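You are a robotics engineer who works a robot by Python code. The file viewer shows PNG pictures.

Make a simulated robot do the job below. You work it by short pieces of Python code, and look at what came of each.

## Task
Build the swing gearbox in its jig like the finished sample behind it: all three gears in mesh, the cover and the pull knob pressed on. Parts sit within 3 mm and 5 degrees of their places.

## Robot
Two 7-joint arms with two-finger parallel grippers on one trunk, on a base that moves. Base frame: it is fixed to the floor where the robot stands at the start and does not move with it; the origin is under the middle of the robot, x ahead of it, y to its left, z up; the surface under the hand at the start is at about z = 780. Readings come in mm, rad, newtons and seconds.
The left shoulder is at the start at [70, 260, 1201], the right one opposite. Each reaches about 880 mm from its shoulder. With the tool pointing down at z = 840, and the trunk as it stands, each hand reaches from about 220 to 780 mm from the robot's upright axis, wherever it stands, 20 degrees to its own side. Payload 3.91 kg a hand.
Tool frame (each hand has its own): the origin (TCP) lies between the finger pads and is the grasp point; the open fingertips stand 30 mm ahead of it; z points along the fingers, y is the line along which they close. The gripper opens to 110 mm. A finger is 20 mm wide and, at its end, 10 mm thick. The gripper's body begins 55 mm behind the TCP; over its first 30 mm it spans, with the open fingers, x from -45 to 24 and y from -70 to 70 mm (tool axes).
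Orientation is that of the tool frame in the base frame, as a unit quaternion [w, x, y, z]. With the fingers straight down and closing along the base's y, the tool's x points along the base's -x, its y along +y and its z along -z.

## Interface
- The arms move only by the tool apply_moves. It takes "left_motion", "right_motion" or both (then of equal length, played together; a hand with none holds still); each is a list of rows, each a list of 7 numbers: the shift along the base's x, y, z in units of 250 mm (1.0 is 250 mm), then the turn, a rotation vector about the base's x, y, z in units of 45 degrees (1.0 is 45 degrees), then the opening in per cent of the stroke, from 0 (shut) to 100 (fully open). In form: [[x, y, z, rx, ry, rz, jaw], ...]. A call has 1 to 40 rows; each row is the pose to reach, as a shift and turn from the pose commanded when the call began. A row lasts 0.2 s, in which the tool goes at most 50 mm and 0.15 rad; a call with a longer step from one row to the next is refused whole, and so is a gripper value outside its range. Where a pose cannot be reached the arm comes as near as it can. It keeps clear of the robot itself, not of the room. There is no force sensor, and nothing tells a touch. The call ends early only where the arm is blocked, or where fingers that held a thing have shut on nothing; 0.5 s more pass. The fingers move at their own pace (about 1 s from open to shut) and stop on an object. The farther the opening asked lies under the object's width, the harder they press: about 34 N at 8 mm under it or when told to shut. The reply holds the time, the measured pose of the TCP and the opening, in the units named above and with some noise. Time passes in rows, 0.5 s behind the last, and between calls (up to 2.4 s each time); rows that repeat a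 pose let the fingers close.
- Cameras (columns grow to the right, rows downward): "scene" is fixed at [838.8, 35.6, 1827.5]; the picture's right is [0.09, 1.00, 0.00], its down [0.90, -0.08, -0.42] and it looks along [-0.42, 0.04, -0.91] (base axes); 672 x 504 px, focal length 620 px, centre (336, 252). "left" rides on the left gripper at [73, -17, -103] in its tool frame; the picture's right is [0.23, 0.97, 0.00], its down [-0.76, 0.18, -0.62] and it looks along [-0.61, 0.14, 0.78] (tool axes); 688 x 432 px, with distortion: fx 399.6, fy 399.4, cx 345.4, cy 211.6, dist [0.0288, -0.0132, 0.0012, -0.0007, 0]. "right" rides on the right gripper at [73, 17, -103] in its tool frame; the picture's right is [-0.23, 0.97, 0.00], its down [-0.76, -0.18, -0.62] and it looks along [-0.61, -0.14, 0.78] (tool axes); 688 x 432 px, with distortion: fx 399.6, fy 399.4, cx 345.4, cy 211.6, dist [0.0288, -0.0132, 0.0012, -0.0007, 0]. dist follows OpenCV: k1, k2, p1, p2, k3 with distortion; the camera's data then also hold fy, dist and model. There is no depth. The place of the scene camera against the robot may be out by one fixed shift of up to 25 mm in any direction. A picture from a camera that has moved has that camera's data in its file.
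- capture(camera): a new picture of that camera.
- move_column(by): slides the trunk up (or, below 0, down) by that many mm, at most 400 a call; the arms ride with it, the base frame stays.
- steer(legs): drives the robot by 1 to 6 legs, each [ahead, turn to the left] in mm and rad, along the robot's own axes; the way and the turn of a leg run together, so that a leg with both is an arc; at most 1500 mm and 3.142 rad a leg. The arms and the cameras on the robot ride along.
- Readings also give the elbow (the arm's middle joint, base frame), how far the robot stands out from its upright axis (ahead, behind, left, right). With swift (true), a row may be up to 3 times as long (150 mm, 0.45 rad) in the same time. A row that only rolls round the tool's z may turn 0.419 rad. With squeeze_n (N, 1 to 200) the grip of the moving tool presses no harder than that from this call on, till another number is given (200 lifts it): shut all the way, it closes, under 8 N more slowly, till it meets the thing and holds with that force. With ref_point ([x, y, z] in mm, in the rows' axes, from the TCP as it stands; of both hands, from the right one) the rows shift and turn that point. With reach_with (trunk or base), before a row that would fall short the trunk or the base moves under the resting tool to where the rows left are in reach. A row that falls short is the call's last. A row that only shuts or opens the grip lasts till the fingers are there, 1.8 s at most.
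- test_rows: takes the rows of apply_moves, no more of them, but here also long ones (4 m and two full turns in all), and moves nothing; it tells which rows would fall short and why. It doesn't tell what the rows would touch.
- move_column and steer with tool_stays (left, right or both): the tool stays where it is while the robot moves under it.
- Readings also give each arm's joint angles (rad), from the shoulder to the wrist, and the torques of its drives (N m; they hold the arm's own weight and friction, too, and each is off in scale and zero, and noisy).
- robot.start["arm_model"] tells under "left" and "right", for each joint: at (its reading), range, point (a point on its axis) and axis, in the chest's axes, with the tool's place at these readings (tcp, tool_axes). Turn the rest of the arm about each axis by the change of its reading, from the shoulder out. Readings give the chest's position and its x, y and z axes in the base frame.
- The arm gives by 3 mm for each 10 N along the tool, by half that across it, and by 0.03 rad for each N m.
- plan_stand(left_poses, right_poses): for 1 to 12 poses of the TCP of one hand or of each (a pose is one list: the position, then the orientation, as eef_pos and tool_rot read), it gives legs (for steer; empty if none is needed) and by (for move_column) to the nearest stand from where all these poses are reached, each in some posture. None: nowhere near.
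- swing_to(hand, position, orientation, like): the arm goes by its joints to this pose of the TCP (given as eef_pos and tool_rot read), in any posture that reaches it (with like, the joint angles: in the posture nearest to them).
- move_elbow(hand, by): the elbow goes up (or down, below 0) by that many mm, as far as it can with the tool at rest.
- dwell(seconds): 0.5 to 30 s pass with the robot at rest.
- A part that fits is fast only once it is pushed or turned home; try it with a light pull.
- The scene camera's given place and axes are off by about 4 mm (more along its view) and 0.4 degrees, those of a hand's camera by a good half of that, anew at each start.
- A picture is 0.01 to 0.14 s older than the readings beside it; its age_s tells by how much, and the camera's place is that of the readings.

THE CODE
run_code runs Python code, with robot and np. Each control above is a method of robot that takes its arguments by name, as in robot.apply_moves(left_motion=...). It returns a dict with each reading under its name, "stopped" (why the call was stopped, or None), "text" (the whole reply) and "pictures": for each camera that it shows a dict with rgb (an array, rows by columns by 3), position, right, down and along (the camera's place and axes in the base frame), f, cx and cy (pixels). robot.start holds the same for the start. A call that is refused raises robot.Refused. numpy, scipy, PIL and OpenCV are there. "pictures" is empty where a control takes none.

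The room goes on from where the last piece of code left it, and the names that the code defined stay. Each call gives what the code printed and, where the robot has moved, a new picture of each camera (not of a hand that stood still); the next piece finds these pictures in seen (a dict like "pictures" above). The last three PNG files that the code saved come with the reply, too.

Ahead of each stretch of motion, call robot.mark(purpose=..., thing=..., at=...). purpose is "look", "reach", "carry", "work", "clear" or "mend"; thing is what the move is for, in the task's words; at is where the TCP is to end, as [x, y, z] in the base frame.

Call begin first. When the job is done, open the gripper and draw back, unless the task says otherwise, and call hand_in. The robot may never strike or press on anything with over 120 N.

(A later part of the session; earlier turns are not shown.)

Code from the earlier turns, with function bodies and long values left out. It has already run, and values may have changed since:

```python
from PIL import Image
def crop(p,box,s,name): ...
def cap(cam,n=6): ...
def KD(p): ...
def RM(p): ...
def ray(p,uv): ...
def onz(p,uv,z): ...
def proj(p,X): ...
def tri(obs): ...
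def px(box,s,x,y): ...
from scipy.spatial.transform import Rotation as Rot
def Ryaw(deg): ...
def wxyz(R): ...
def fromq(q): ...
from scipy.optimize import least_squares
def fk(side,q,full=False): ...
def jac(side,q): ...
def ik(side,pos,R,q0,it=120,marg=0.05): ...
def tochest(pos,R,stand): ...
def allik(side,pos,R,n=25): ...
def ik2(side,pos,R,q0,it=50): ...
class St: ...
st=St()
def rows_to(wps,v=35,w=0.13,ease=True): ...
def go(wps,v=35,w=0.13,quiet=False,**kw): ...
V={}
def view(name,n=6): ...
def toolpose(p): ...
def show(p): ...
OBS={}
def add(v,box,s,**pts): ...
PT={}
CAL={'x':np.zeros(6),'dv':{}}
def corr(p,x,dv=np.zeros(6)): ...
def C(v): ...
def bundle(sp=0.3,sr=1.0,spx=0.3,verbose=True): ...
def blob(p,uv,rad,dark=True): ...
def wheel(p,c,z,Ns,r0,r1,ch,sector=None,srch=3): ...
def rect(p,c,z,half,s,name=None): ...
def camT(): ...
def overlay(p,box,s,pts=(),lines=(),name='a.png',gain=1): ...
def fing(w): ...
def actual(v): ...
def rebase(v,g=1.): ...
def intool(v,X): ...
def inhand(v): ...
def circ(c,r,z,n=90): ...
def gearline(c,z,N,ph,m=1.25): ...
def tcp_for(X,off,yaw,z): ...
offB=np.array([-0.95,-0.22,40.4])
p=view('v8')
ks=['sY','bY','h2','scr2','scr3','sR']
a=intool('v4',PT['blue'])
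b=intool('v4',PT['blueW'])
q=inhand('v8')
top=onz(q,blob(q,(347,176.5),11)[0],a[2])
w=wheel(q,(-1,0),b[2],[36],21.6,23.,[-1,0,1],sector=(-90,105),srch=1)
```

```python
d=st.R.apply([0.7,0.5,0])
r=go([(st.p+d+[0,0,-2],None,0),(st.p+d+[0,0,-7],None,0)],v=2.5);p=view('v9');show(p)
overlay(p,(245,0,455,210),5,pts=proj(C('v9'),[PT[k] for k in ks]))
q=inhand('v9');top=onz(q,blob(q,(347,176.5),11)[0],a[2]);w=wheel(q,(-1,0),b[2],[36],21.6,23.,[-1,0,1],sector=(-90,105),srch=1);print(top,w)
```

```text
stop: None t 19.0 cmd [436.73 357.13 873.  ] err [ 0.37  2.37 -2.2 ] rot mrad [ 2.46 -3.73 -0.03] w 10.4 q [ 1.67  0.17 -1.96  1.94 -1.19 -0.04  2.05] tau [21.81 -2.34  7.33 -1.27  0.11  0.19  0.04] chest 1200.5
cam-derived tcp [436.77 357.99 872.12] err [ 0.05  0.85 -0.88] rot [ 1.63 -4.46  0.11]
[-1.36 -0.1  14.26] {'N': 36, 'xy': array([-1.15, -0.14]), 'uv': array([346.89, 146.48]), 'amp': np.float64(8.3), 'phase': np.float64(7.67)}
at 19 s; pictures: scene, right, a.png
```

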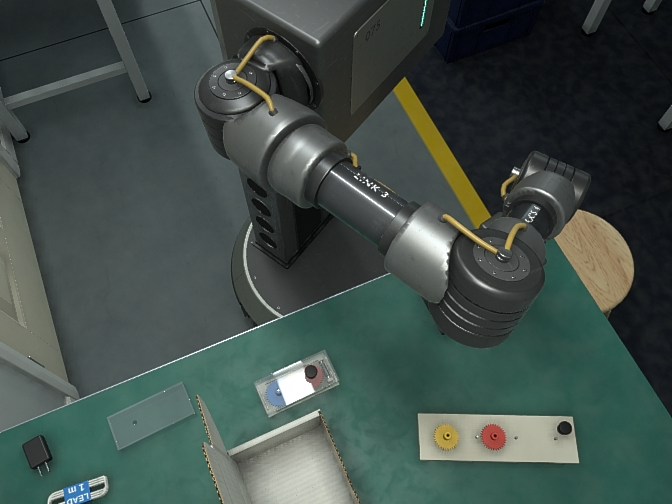

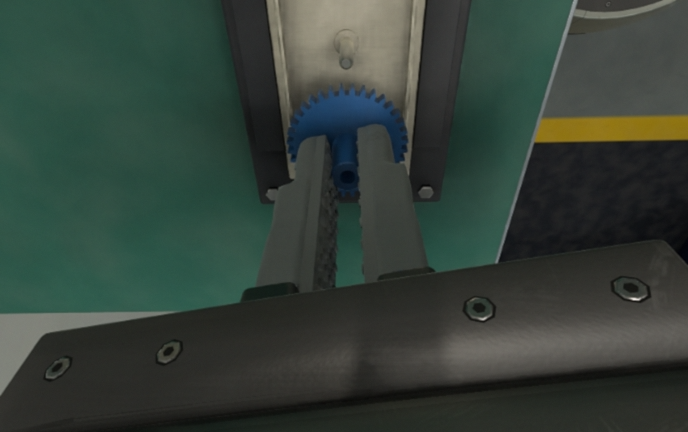

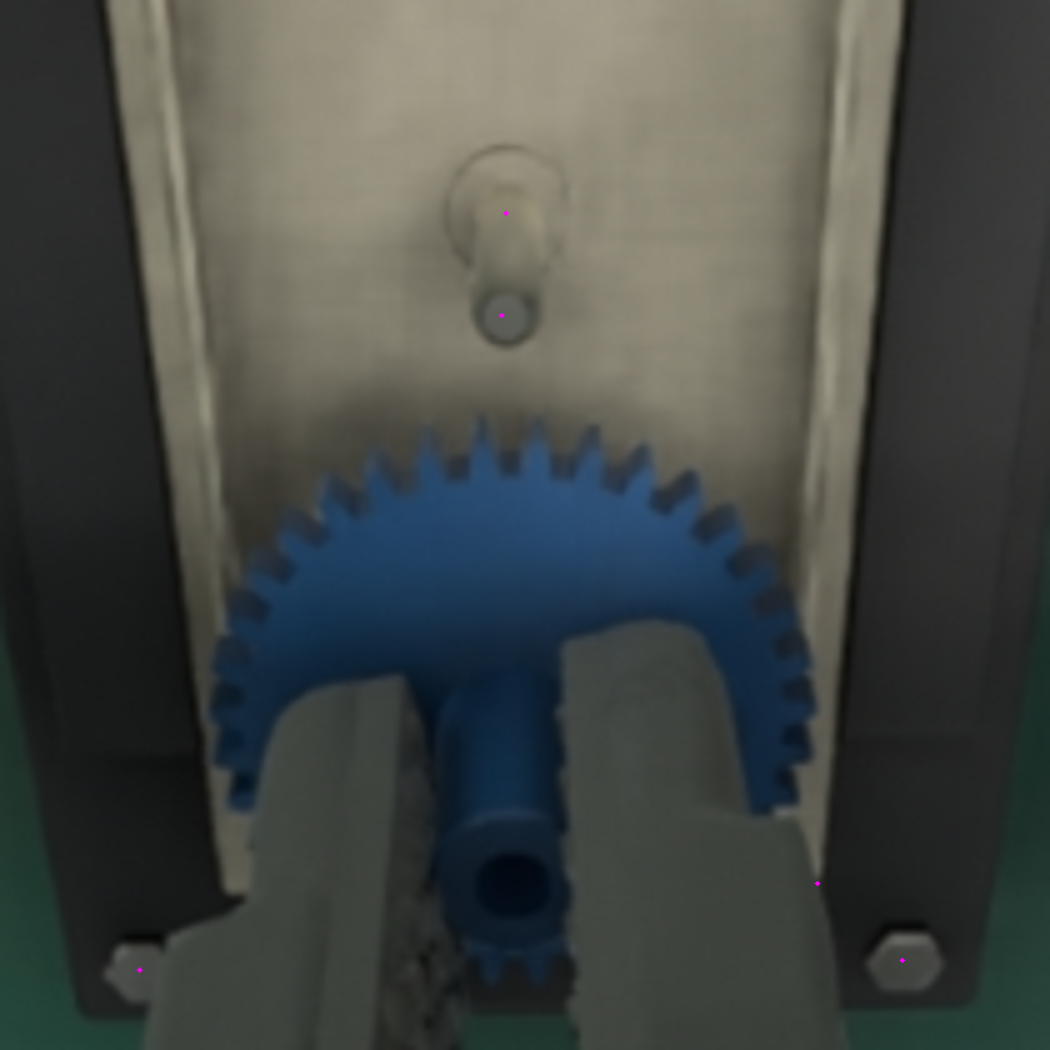

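```python
def locate(v,sp=.6,sr=2.,spx=.3):
    ks=[k for (vv,k) in OBS if vv==v and k in PT];X=np.array([PT[k] for k in ks]);uv=np.array([OBS[v,k] for k in ks])
    f=lambda d:np.r_[d[:3]/sp,d[3:]/sr,(proj(corr(V[v],CAL['x'],d),X).reshape(-1,2)-uv).ravel()/spx]
    s=least_squares(f,np.zeros(6),loss='soft_l1',f_scale=2);CAL['dv'][v]=s.x
    t,R=actual(v);c=V[v]['cmd'];print(v,'tcp',t,'err',t-c[0],'rot',(R*c[1].inv()).as_rotvec()*1000,'res',s.fun[6:]*spx)
add('v9',(245,0),5,sY=(505,316),bY=(508,213),scr2=(906,963),h3=(226,893));locate('v9');print(intool('v9',PT['sB']),intool('v9',PT['bB']))
r=go([(st.p+[0,0,-18],None,0),(st.p+[0,0,-20.5],None,0),(st.p+[0,0,-22],None,0)],v=5);p=view('v10');show(p)
overlay(p,(245,20,455,230),5,pts=proj(C('v10'),[PT[k] for k in ks]))
q=inhand('v10');top=onz(q,blob(q,(347,176.5),11)[0],a[2]);w=wheel(q,(-1,0),b[2],[36],21.6,23.,[-1,0,1],sector=(-90,105),srch=1);print(top,w)
```

```text
v9 tcp [436.99 358.08 871.98] err [ 0.26  0.95 -1.02] rot [ 1.47 -5.64 -1.  ] res [ 0.02  0.    0.28  0.16  0.03 -0.35 -0.49  0.1 ]
[-0.85 -0.02 36.92] [-1.02  0.26 60.98]
stop: None t 20.5 cmd [436.73 357.13 851.  ] err [-0.13  1.17 -1.5 ] rot mrad [ 2.46 -3.73 -0.03] w 10.4 q [ 1.63  0.16 -1.98  1.91 -1.18 -0.08  2.02] tau [20.8  -2.32  6.63 -0.65 -0.32  0.62  0.08] chest 1200.6
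cam-derived tcp [436.2  356.84 848.47] err [-0.53 -0.3  -2.53] rot [ 0.28 -2.14  0.59]
[-2.66 -0.48 14.26] {'N': 36, 'xy': array([-1.26, -0.1 ]), 'uv': array([347.06, 146.69]), 'amp': np.float64(8.5), 'phase': np.float64(7.47)}
at 21 s; pictures: scene, right, a.png
```

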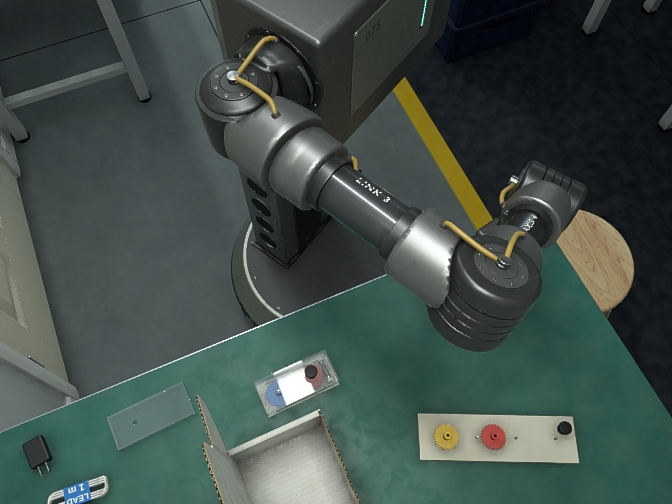

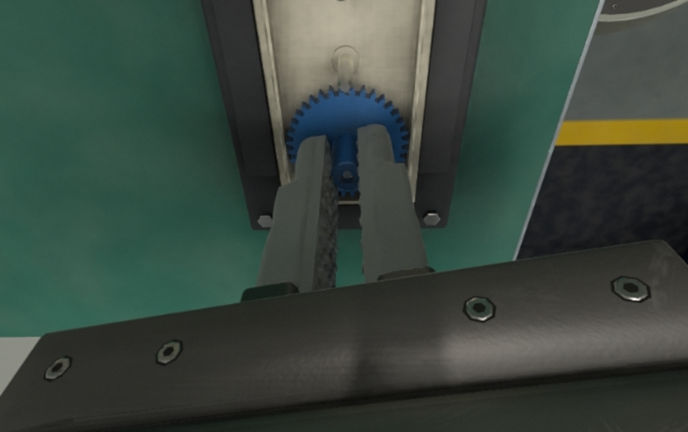

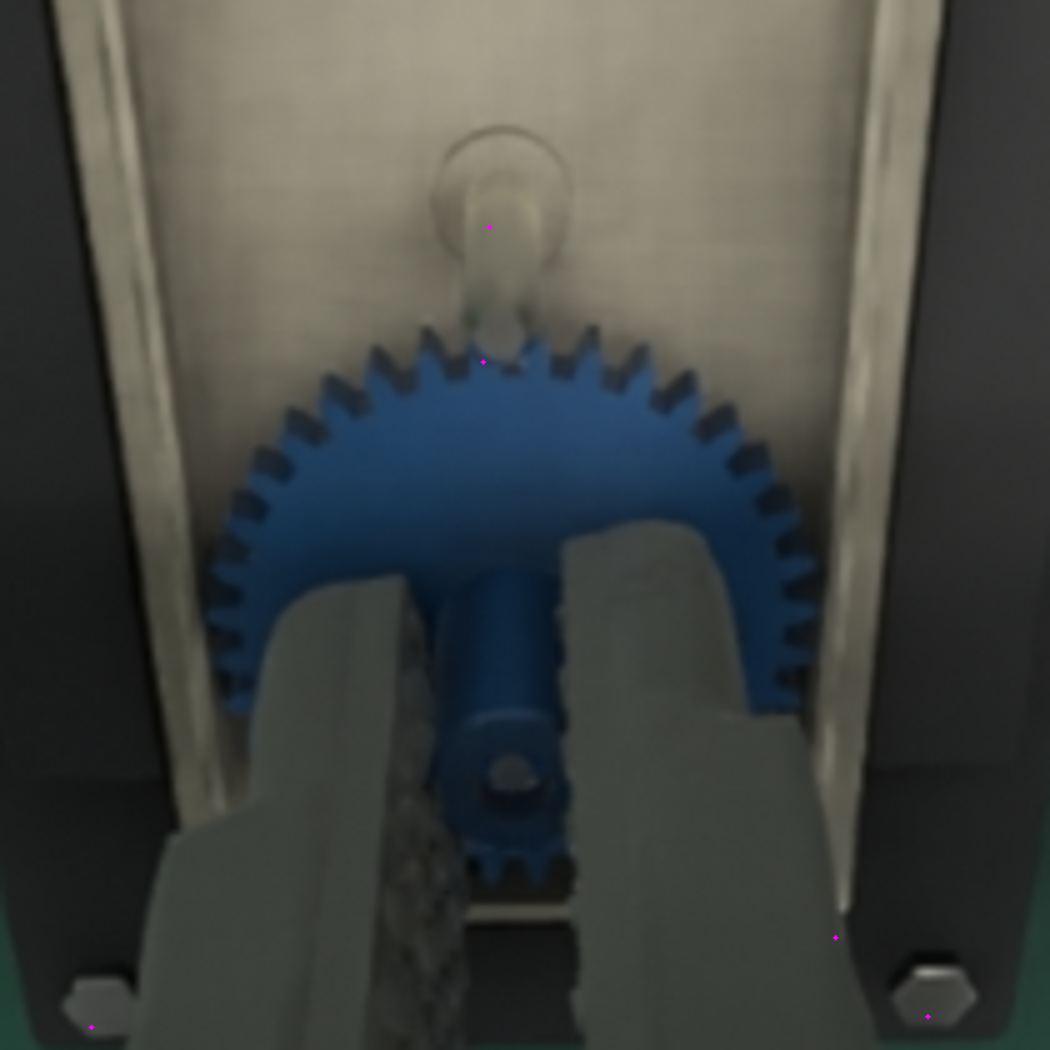

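```python
add('v10',(245,20),5,sY=(500,337),bY=(502,204),scr2=(935,997),scr3=(103,1007));locate('v10');print(intool('v10',PT['sB']),intool('v10',PT['bB']))
robot.mark(purpose='clear',thing='blue gear',at=[437,357,895])
r=go([(None,None,20),(st.p+[0,0,45],None,24)],v=25);p=view('v11')
robot.mark(purpose='reach',thing='yellow gear',at=[694,236,832])
r=go([([480,340,905],-240,28),([PT['yel'][0],PT['yel'][1],875],-240,30)],v=40);p=view('v12');show(p)
overlay(V['v11'],(245,0,455,210),5,pts=proj(C('v11'),[PT[k] for k in ks+['sB','h3']]),name='b.png')
overlay(p,(180,0,520,260),4,pts=proj(C('v12'),[PT[k] for k in ('yel','pin1','red','tA','tB')]))
```

```text
v10 tcp [436.76 358.03 849.97] err [ 0.03  0.89 -1.03] rot [ 2.81 -1.7   0.97] res [-0.31 -0.08  0.19  0.14  0.23  0.01 -0.13  0.04]
[-0.7  -0.41 14.91] [-0.8  -0.2  38.97]
stop: None t 22.1 cmd [436.73 357.13 896.  ] err [-0.13  0.77 -1.9 ] rot mrad [ 2.46 -3.73 -0.03] w 26.2 q [ 1.72  0.18 -1.94  1.97 -1.2   0.    2.07] tau [21.12 -2.16  7.43 -1.73  0.06  0.36  0.02] chest 1200.9
stop: None t 24.5 cmd [694.03 235.61 875.  ] err [-1.33  2.39 -1.6 ] rot mrad [ 0.73 -2.73 -0.03] w 31.4 q [ 1.76  0.74 -2.13  1.73 -1.12  0.07  1.26] tau [21.98 -4.08  7.6  -1.65 -0.09  0.19  0.08] chest 1200.5
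cam-derived tcp [693.46 237.43 873.06] err [-0.57  1.82 -1.94] rot [ 3.16 -2.88  0.81]
at 24 s; pictures: scene, right, b.png, a.png
```

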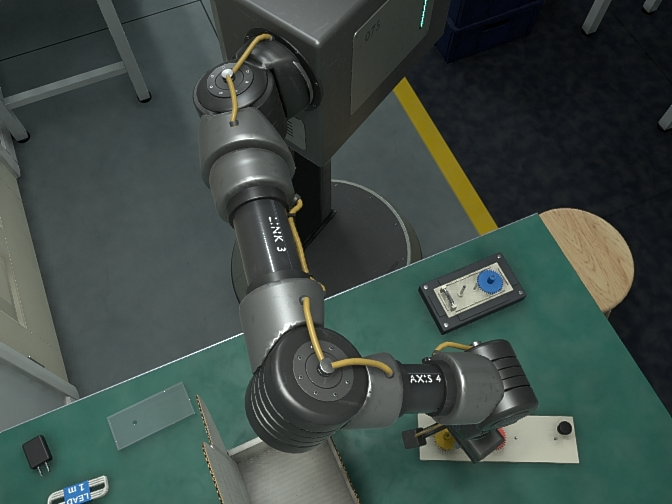

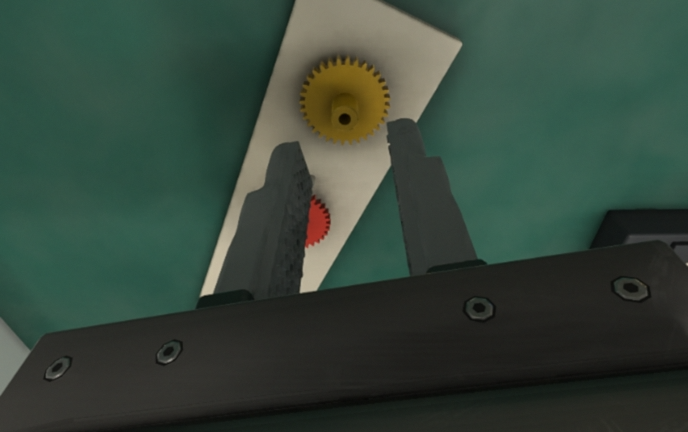

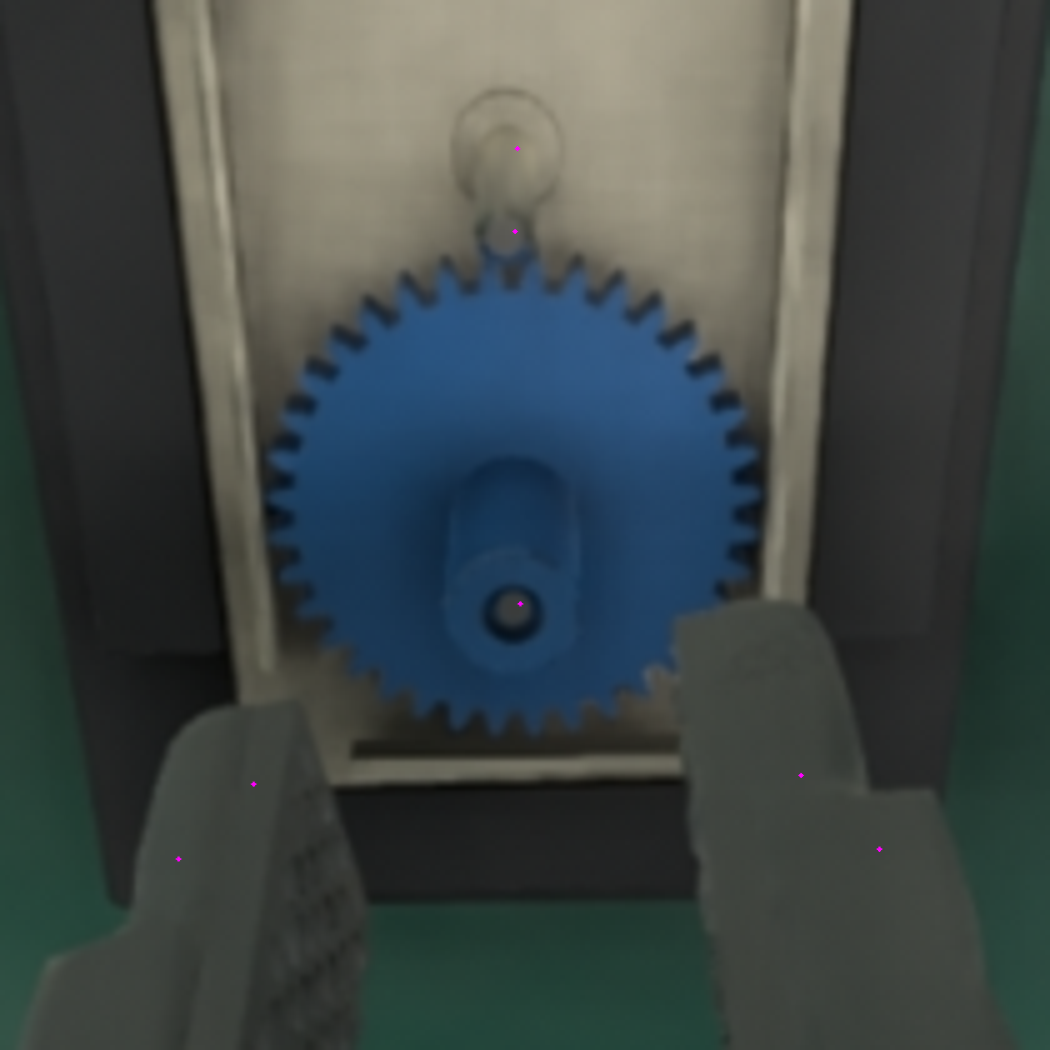

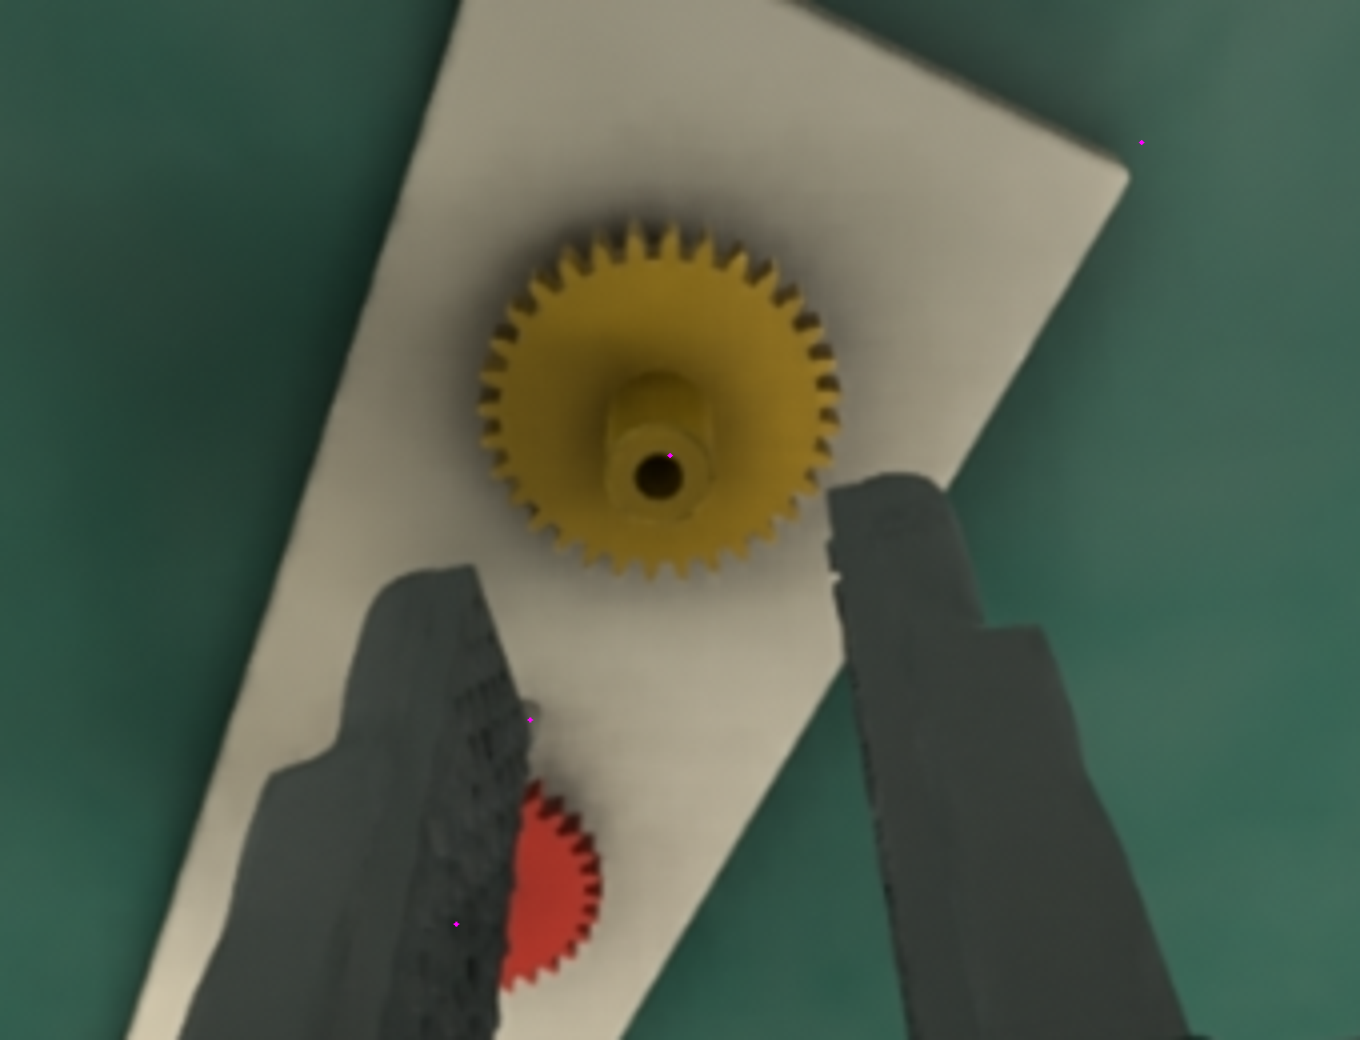

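```python
add('v12',(180,0),4,yel=(659,477),tA=(1132,174));OBS['v12','yel']=blob(V['v12'],OBS['v12','yel'],9)[0]
w=wheel(C('v12'),PT['yel'],799.4,[32],19.3,20.6,[.5,.5,-1],srch=3);print(w);OBS['v12','yelW']=w['uv']
add('v11',(245,0),5,sY=(507,237),bY=(507,155),sB=(513,609))
bundle(sp=.7,sr=2.5,verbose=False);locate('v12');print(PT['yel'],PT['yelW'],intool('v12',PT['yel']),intool('v12',PT['yelW']))
print('blue in jig',wheel(C('v11'),PT['sB'],PT['bB'][2]+5,[36],21.6,23,[-1,0,1],srch=1),PT['sB'],PT['bB'])
def corrected(v,target):  # command that should put the real TCP at target
    return np.array(target)-(actual(v)[0]-V[v]['cmd'][0])
r=go([(corrected('v12',tcp_for(PT['yel'],[-0.5,0,17],-240,PT['yel'][2]+17.3)),-240,20)],v=18);p=view('v13');show(p)
overlay(p,(200,30,540,260),4,pts=proj(C('v13'),[PT[k] for k in ('yel','pin1','red','tA','tB')]))
```

```text
{'N': 32, 'xy': array([694.46, 238.42]), 'uv': array([344.48, 104.29]), 'amp': np.float64(9.0), 'phase': np.float64(2.23)}
handeye [-0.27 -1.14 -0.92  2.45 -0.34 -3.24] sd [0.47 1.09 1.3  1.57 1.76 2.1 ] cost 44.9
v12 tcp [693.32 236.4  872.93] err [-0.71  0.8  -2.07] rot [ 1.58 -2.64  1.23] res [-0.02 -0.01  0.06 -0.05 -0.01  0.01]
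[694.56 236.54 815.12] [694.55 236.57 799.97] [ 0.5  -0.97 57.81] [ 0.48 -0.92 72.96]
blue in jig {'N': 36, 'xy': array([436.84, 358.16]), 'uv': array([347.23, 102.68]), 'amp': np.float64(9.3), 'phase': np.float64(2.53)} [436.77 358.58 834.55] [436.62 358.62 810.47]
stop: None t 25.6 cmd [695.52 235.31 834.49] err [-0.02  1.09 -0.39] rot mrad [ 0.73 -2.73 -0.03] w 21.9 q [ 1.67  0.73 -2.13  1.67 -1.07  0.02  1.23] tau [21.17 -3.45  7.41 -1.35  0.11  0.2   0.08] chest 1200.5
cam-derived tcp [695.25 235.26 833.23] err [-0.27 -0.05 -1.26] rot [-0.06 -3.    2.51]
at 26 s; pictures: scene, right, a.png
```

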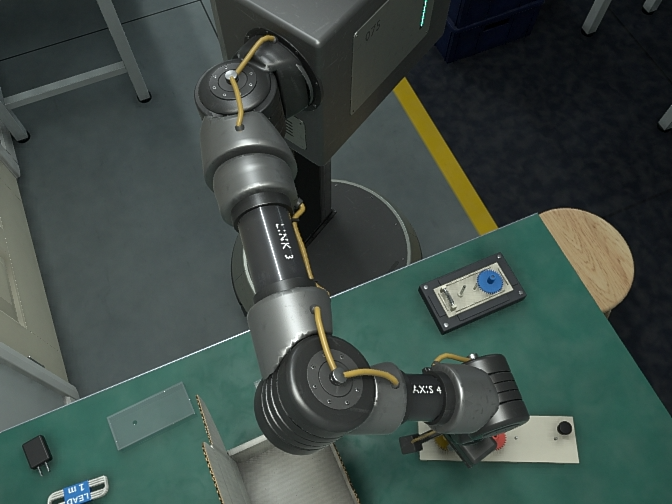

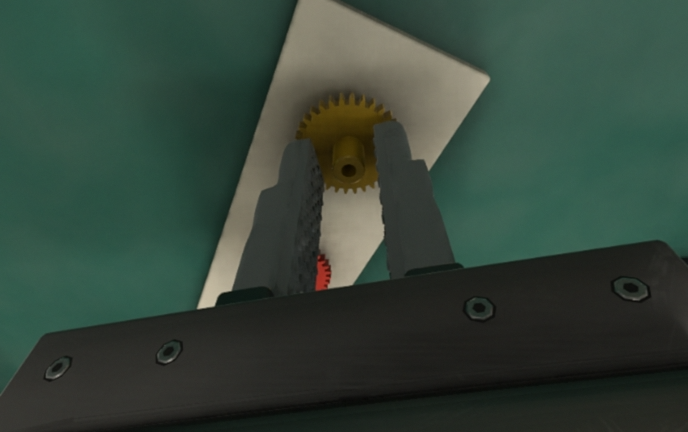

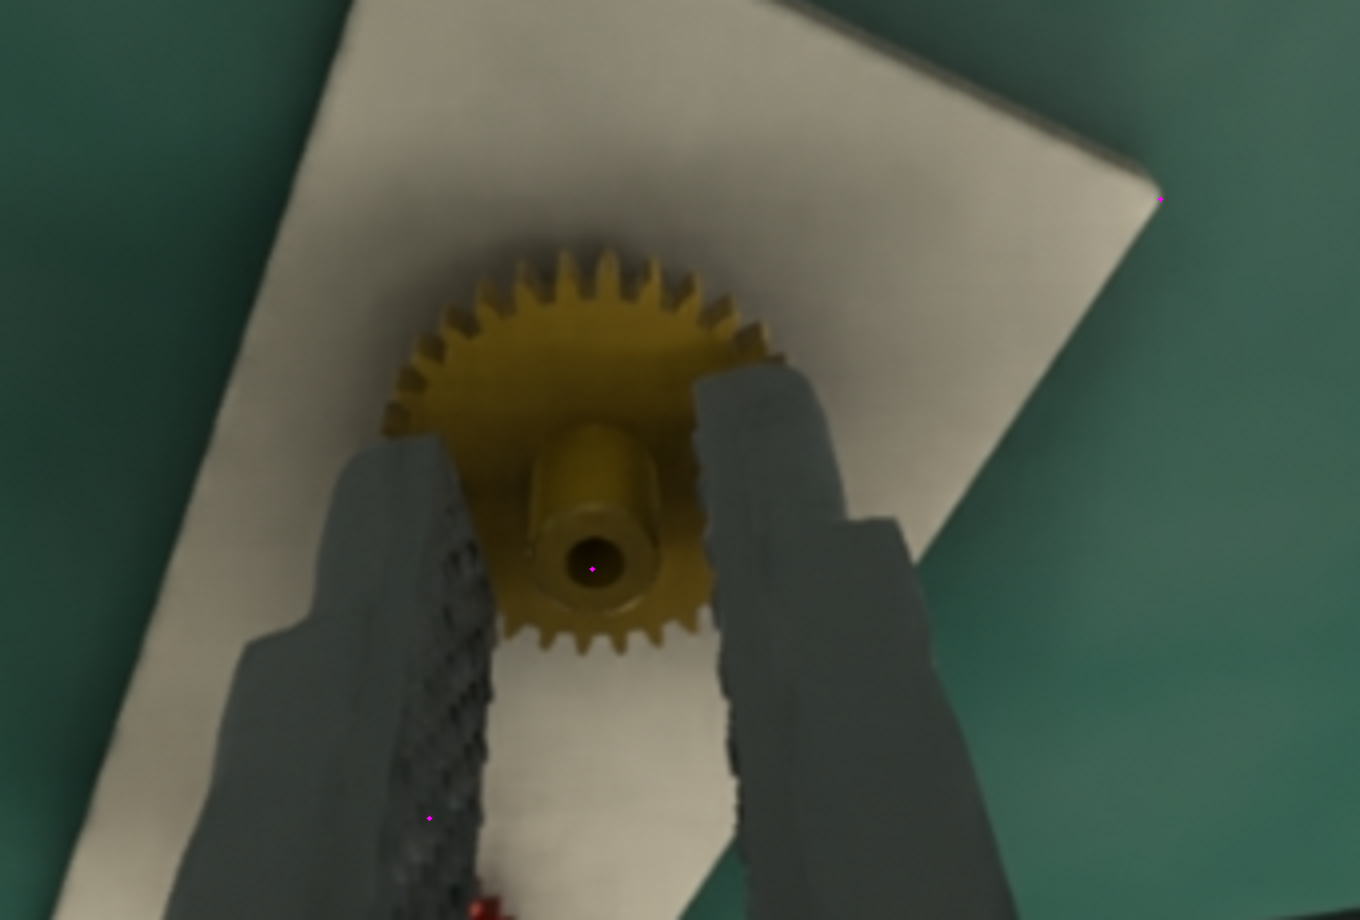

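```python
add('v13',(200,30),4,yel=(596,562),tA=(1165,198));OBS['v13','yel']=blob(V['v13'],OBS['v13','yel'],11)[0];locate('v13')
aY=intool('v13',PT['yel']);print(aY)
def gearinhand(v,ztop,hub,N,ch,top=True):
    q=inhand(v);t=onz(q,blob(q,proj(q,[-0.8,0,ztop]),10.5)[0],ztop) if top else None
    rp=N*.625;w=wheel(q,(-0.8,0),ztop+hub,[N],rp-.9,rp+.5,ch,sector=(-80,95),srch=1.5);print(v,'top',t,w);return t,w
r=go([(None,None,0)]);view('v14');gearinhand('v14',aY[2],15,32,[.5,.5,-1])
robot.mark(purpose='carry',thing='yellow gear',at=[446,329,855])
offY=np.array([-0.9,-0.1,aY[2]+26]);h=tcp_for(PT['sY'],offY,-240,PT['sY'][2]+offY[2]+5)-[0.2,0.8,0]
r=go([(st.p+[-3,1,30],None,0),([650,255,895],None,0),([500,335,905],None,0),(h+[8,2,18],None,0),(h+[0,0,6],None,0),(h,None,0)]);p=view('v15');show(p)
gearinhand('v15',aY[2],15,32,[.5,.5,-1])
ks=['sR','bR','h2','h3','scr2','scr3','sB']
overlay(p,(215,0,475,240),5,pts=proj(C('v15'),[PT[k] for k in ks]))
```

```text
v13 tcp [695.4  235.62 833.64] err [-0.12  0.31 -0.85] rot [ 0.74 -5.    5.12] res [ 0.15  0.47 -0.18 -0.42]
[-1.25  0.35 18.52]
stop: None t 26.4 cmd [695.52 235.31 834.49] err [-0.22  1.19 -0.79] rot mrad [-1.   -1.73 -0.03] w 10.7 q [ 1.67  0.73 -2.13  1.67 -1.07  0.02  1.23] tau [21.89 -3.36  7.13 -1.65  0.01  0.3   0.07] chest 1200.5
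v14 top [-0.94  0.15 18.52] {'N': 32, 'xy': array([-1.11,  0.03]), 'uv': array([347.37, 149.43]), 'amp': np.float64(6.2), 'phase': np.float64(5.38)}
stop: None t 29.2 cmd [446.6  327.12 884.09] err [0.5  2.88 0.21] rot mrad [-1.   -1.73 -0.03] w 10.7 q [ 1.7   0.24 -1.96  2.06 -1.2  -0.05  2.09] tau [21.07 -2.21  7.13 -1.26  0.12  0.25  0.04] chest 1200.2
cam-derived tcp [446.57 328.29 883.33] err [-0.03  1.17 -0.76] rot [-0.46 -1.81 -0.8 ]
v15 top [-1.18  0.05 18.52] {'N': 32, 'xy': array([-1.06, -0.  ]), 'uv': array([347.26, 149.32]), 'amp': np.float64(6.8), 'phase': np.float64(5.54)}
at 29 s; pictures: scene, right, a.png
```

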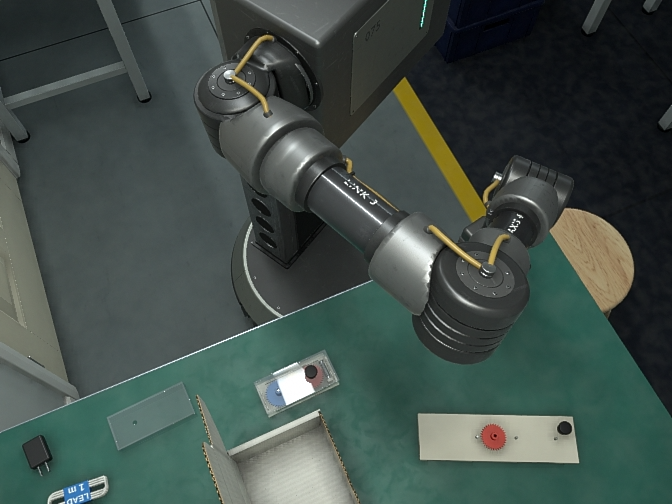

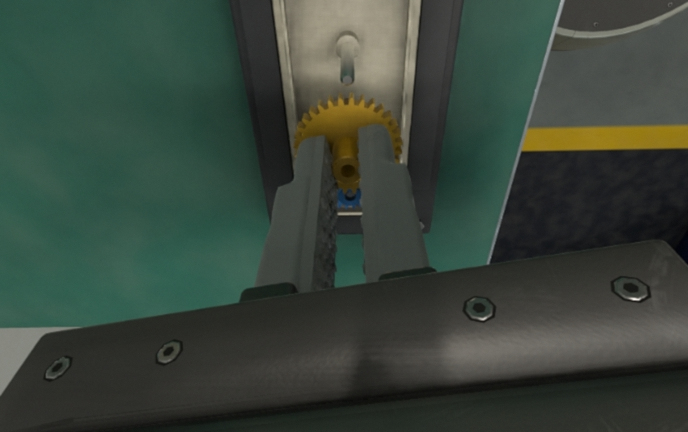

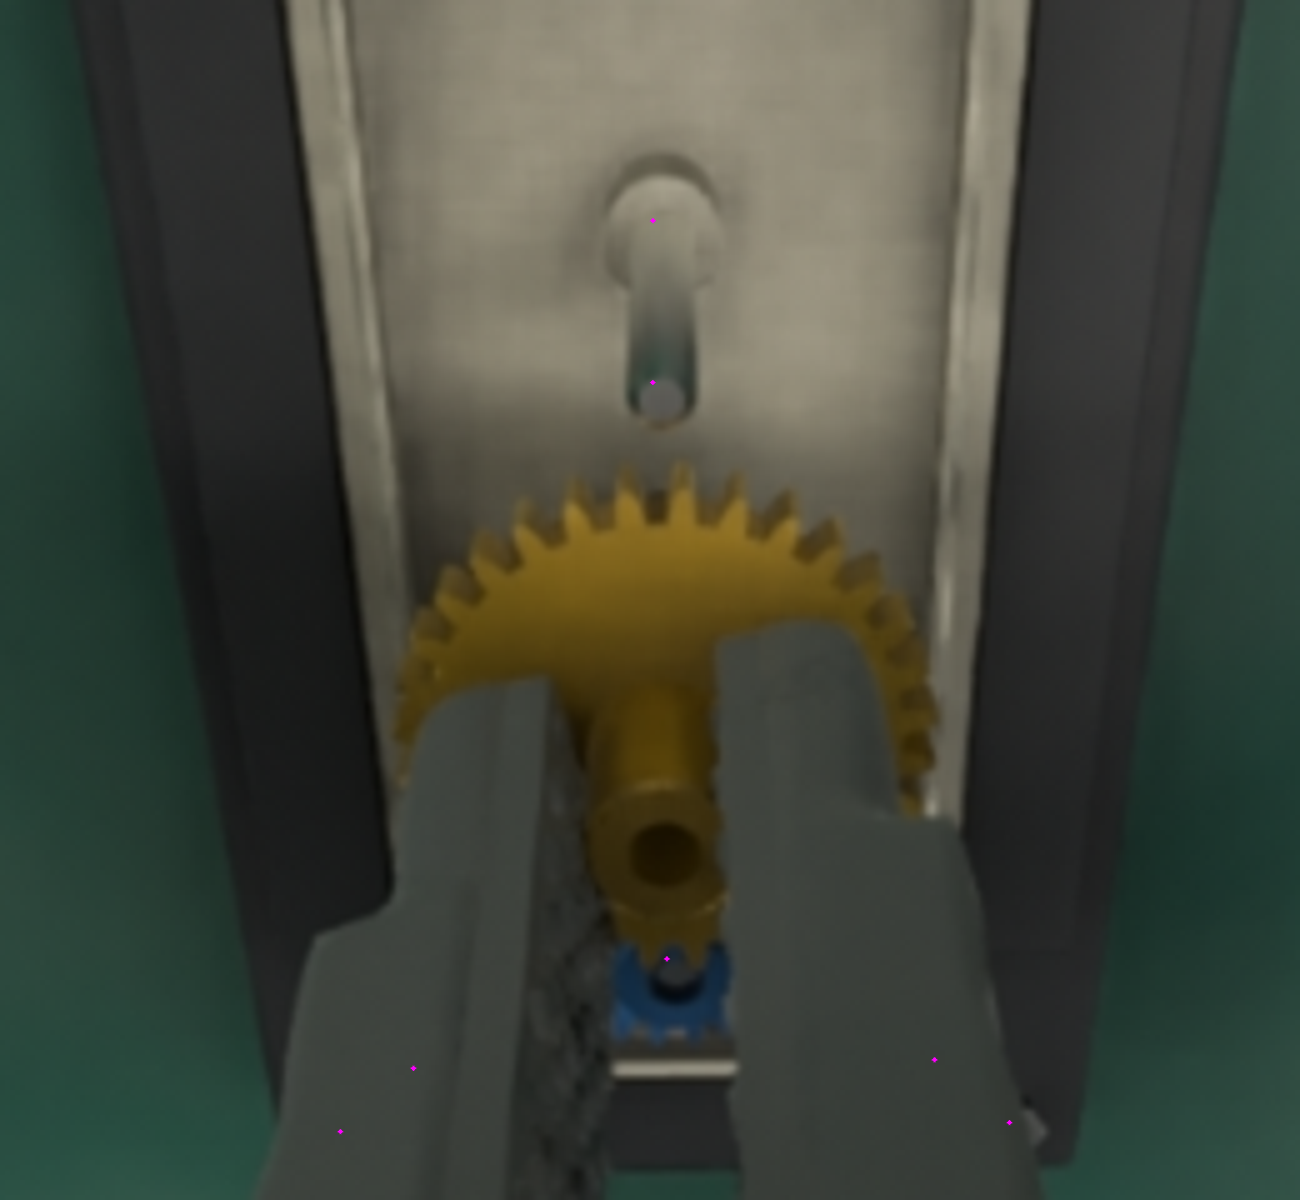

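```python
add('v15',(215,0),5,sR=(662,400),bR=(663,236),sB=(676,969));locate('v15');print(intool('v15',PT['sY']),intool('v15',PT['bY']))
for v in('v9','v10'):locate(v);print(intool(v,PT['sB']),intool(v,PT['bB']))
a=intool('v4',PT['blue']);gearinhand('v9',a[2],21,36,[-1,0,1]);gearinhand('v10',a[2],21,36,[-1,0,1],False)
for k in('sB','bB','sY','bY','sR','bR','h1','h2','h3','h4'):print(k,PT.get(k))
```

```text
v15 tcp [447.53 327.43 883.25] err [ 0.93  0.31 -0.84] rot [-0.9  -3.6  -1.85] res [ 0.21 -0.1  -0.16 -0.04 -0.14  0.11]
[-1.81  0.42 48.68] [-1.86  0.53 72.77]
v9 tcp [436.88 358.06 871.72] err [ 0.15  0.92 -1.28] rot [ 1.31 -5.57 -0.88] res [ 0.12 -0.    0.09  0.13 -0.06 -0.24 -0.23  0.04]
[-0.57  0.04 37.16] [-0.72  0.28 61.24]
v10 tcp [436.66 357.99 849.7 ] err [-0.07  0.85 -1.3 ] rot [ 2.94 -1.72  1.06] res [-0.16 -0.09  0.02  0.1   0.16  0.08 -0.02  0.02]
[-0.43 -0.35 15.15] [-0.5  -0.17 39.23]
v9 top [-0.92 -0.03 14.26] {'N': 36, 'xy': array([-0.76, -0.07]), 'uv': array([346.91, 146.49]), 'amp': np.float64(8.7), 'phase': np.float64(7.5)}
v10 top None {'N': 36, 'xy': array([-0.85, -0.04]), 'uv': array([347.04, 146.65]), 'amp': np.float64(8.8), 'phase': np.float64(7.33)}
sB [436.77 358.58 834.55]
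bB [436.62 358.62 810.47]
sY [446.44 328.75 834.57]
bY [446.4  328.71 810.47]
sR [455.48 301.16 852.64]
bR [455.61 301.2  815.64]
h1 None
h2 [398.39 380.36 809.15]
h3 [454.47 398.54 809.54]
h4 [495.67 273.4  809.36]
at 29 s; pictures: none, as the robot has not moved
```

```python
d=st.R.apply([-1.0,0.5,0])
r=go([(st.p+d+[0,0,-2],None,0),(st.p+d+[0,0,-8.5],None,0)],v=2.5);p=view('v16');show(p)
gearinhand('v16',aY[2],15,32,[.5,.5,-1])
overlay(p,(245,0,455,240),5,pts=proj(C('v16'),[PT[k] for k in ks]))
```

```text
stop: None t 30.3 cmd [445.67 327.74 875.59] err [ 0.43  2.16 -0.49] rot mrad [-1.   -1.73 -0.03] w 10.7 q [ 1.68  0.24 -1.96  2.04 -1.2  -0.07  2.08] tau [21.22 -2.4   7.33 -0.8   0.09  0.22  0.06] chest 1200.1
cam-derived tcp [446.1  328.14 873.95] err [ 0.43  0.4  -1.64] rot [ 1.29 -1.99  0.44]
v16 top [-1.2   0.04 18.52] {'N': 32, 'xy': array([-1.1 , -0.02]), 'uv': array([347.24, 149.42]), 'amp': np.float64(6.7), 'phase': np.float64(5.54)}
at 30 s; pictures: scene, right, a.png
```

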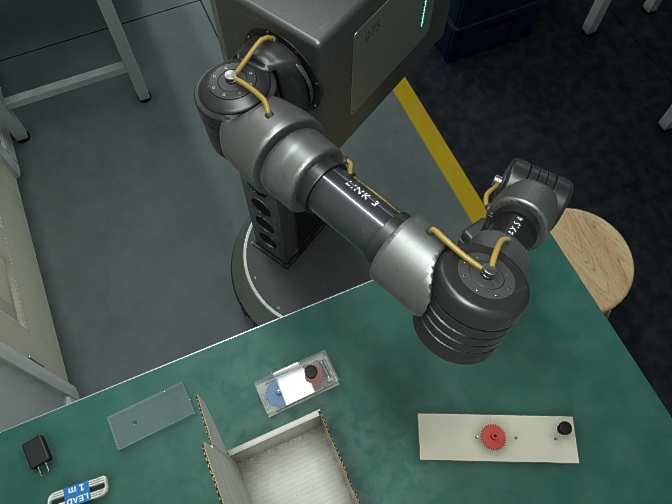

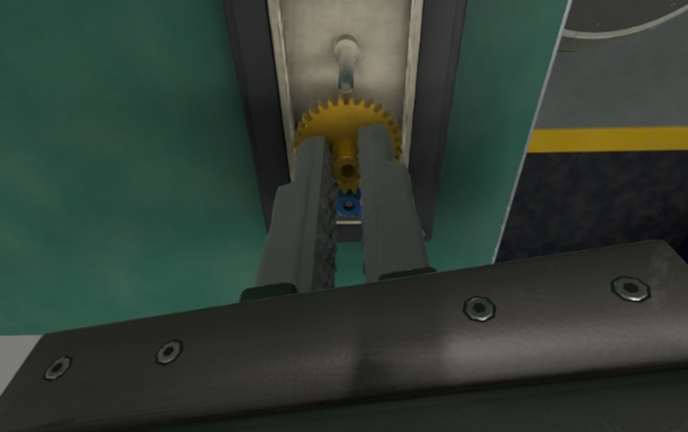

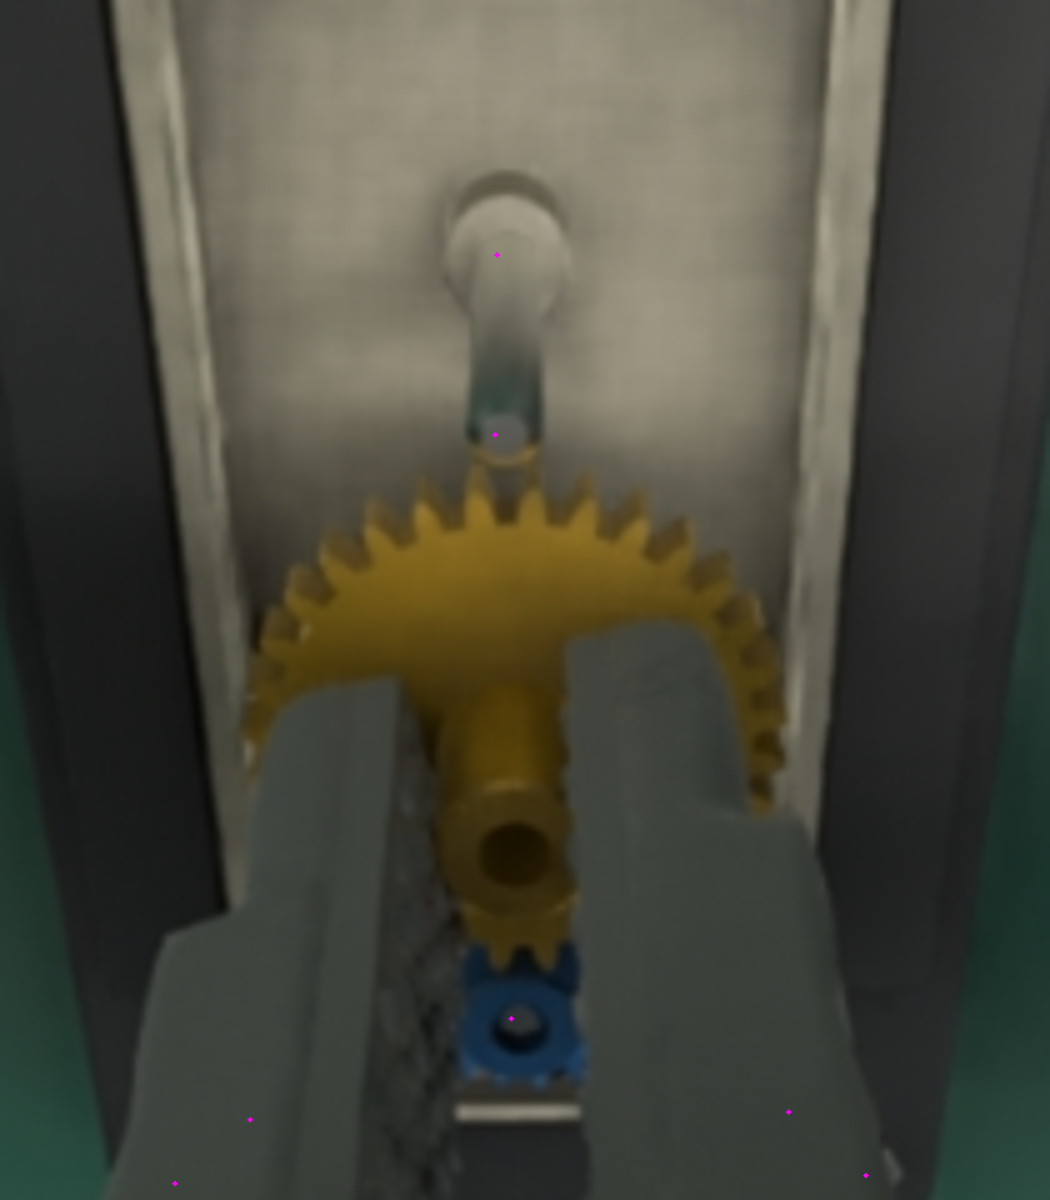

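```python
add('v16',(245,0),5,sR=(504,433),bR=(507,258),sB=(521,1020));locate('v16');print(intool('v16',PT['sY']),intool('v16',PT['bY']))
r=go([([st.p[0],st.p[1],862],None,0),([st.p[0],st.p[1],860.5],None,0),([st.p[0],st.p[1],859.2],None,0)],v=5);p=view('v17');show(p)
gearinhand('v17',aY[2],15,32,[.5,.5,-1],False)
overlay(p,(245,20,455,260),5,pts=proj(C('v17'),[PT[k] for k in ks]))
```

```text
v16 tcp [446.71 328.33 873.97] err [ 1.05  0.59 -1.61] rot [ 0.22 -4.11 -1.03] res [ 0.26  0.41 -0.16 -0.39 -0.21 -0.08]
[-0.58  0.17 39.41] [-0.61  0.31 63.5 ]
stop: None t 31.6 cmd [445.67 327.74 859.2 ] err [0.23 0.76 0.  ] rot mrad [ 0.73 -2.73 -0.03] w 10.7 q [ 1.65  0.23 -1.98  2.02 -1.19 -0.1   2.06] tau [19.97 -2.64  6.84 -1.15  0.09  0.23  0.02] chest 1200.2
cam-derived tcp [446.02 328.26 858.85] err [ 0.35  0.52 -0.35] rot [ 1.71 -3.11  1.74]
v17 top None {'N': 32, 'xy': array([-1.15,  0.08]), 'uv': array([347.53, 149.47]), 'amp': np.float64(5.5), 'phase': np.float64(5.4)}
at 32 s; pictures: scene, right, a.png
```

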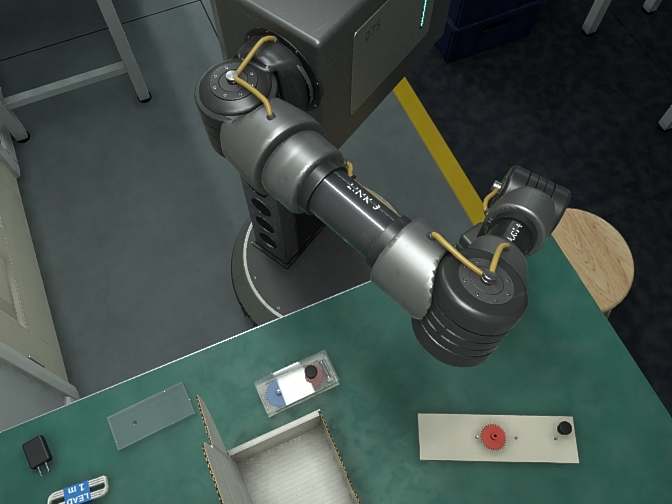

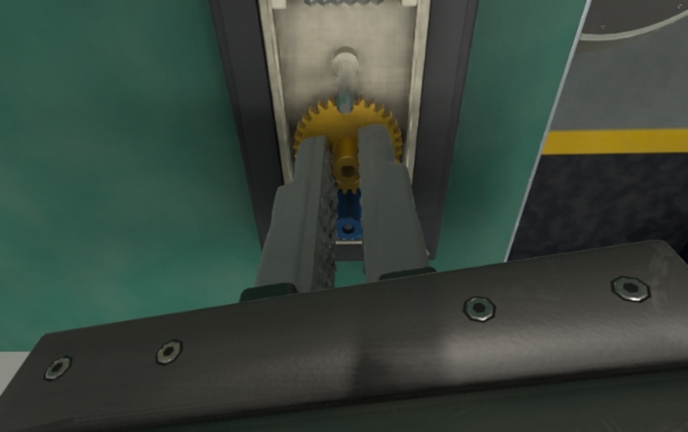

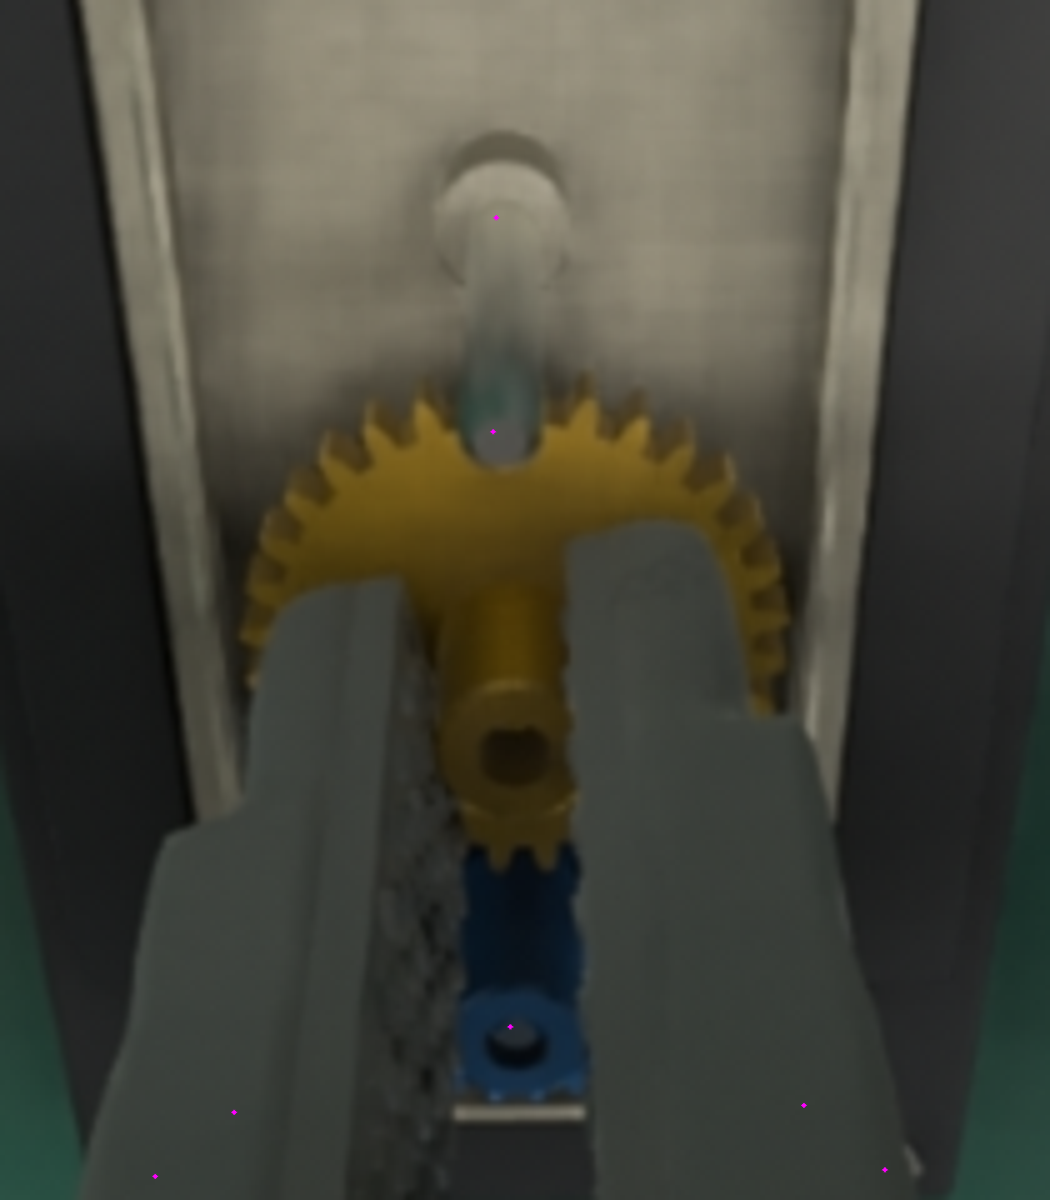

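```python
add('v17',(245,20),5,sR=(501,438),bR=(502,226),sB=(517,1030));locate('v17');print(intool('v17',PT['sY']),intool('v17',PT['bY']))
ims=[overlay(V[v],(325,145,375,255),9,name=None,gain=2.2) for v in('v15','v16','v17')]
Image.fromarray(np.hstack(ims)).save('a.png')
```

```text
v17 tcp [446.62 327.88 859.1 ] err [ 0.95  0.14 -0.1 ] rot [ 0.74 -3.57  0.79] res [-0.03  0.14  0.11 -0.25 -0.12  0.07]
[-0.87 -0.19 24.54] [-0.88 -0.06 48.63]
at 32 s; pictures: a.png
```

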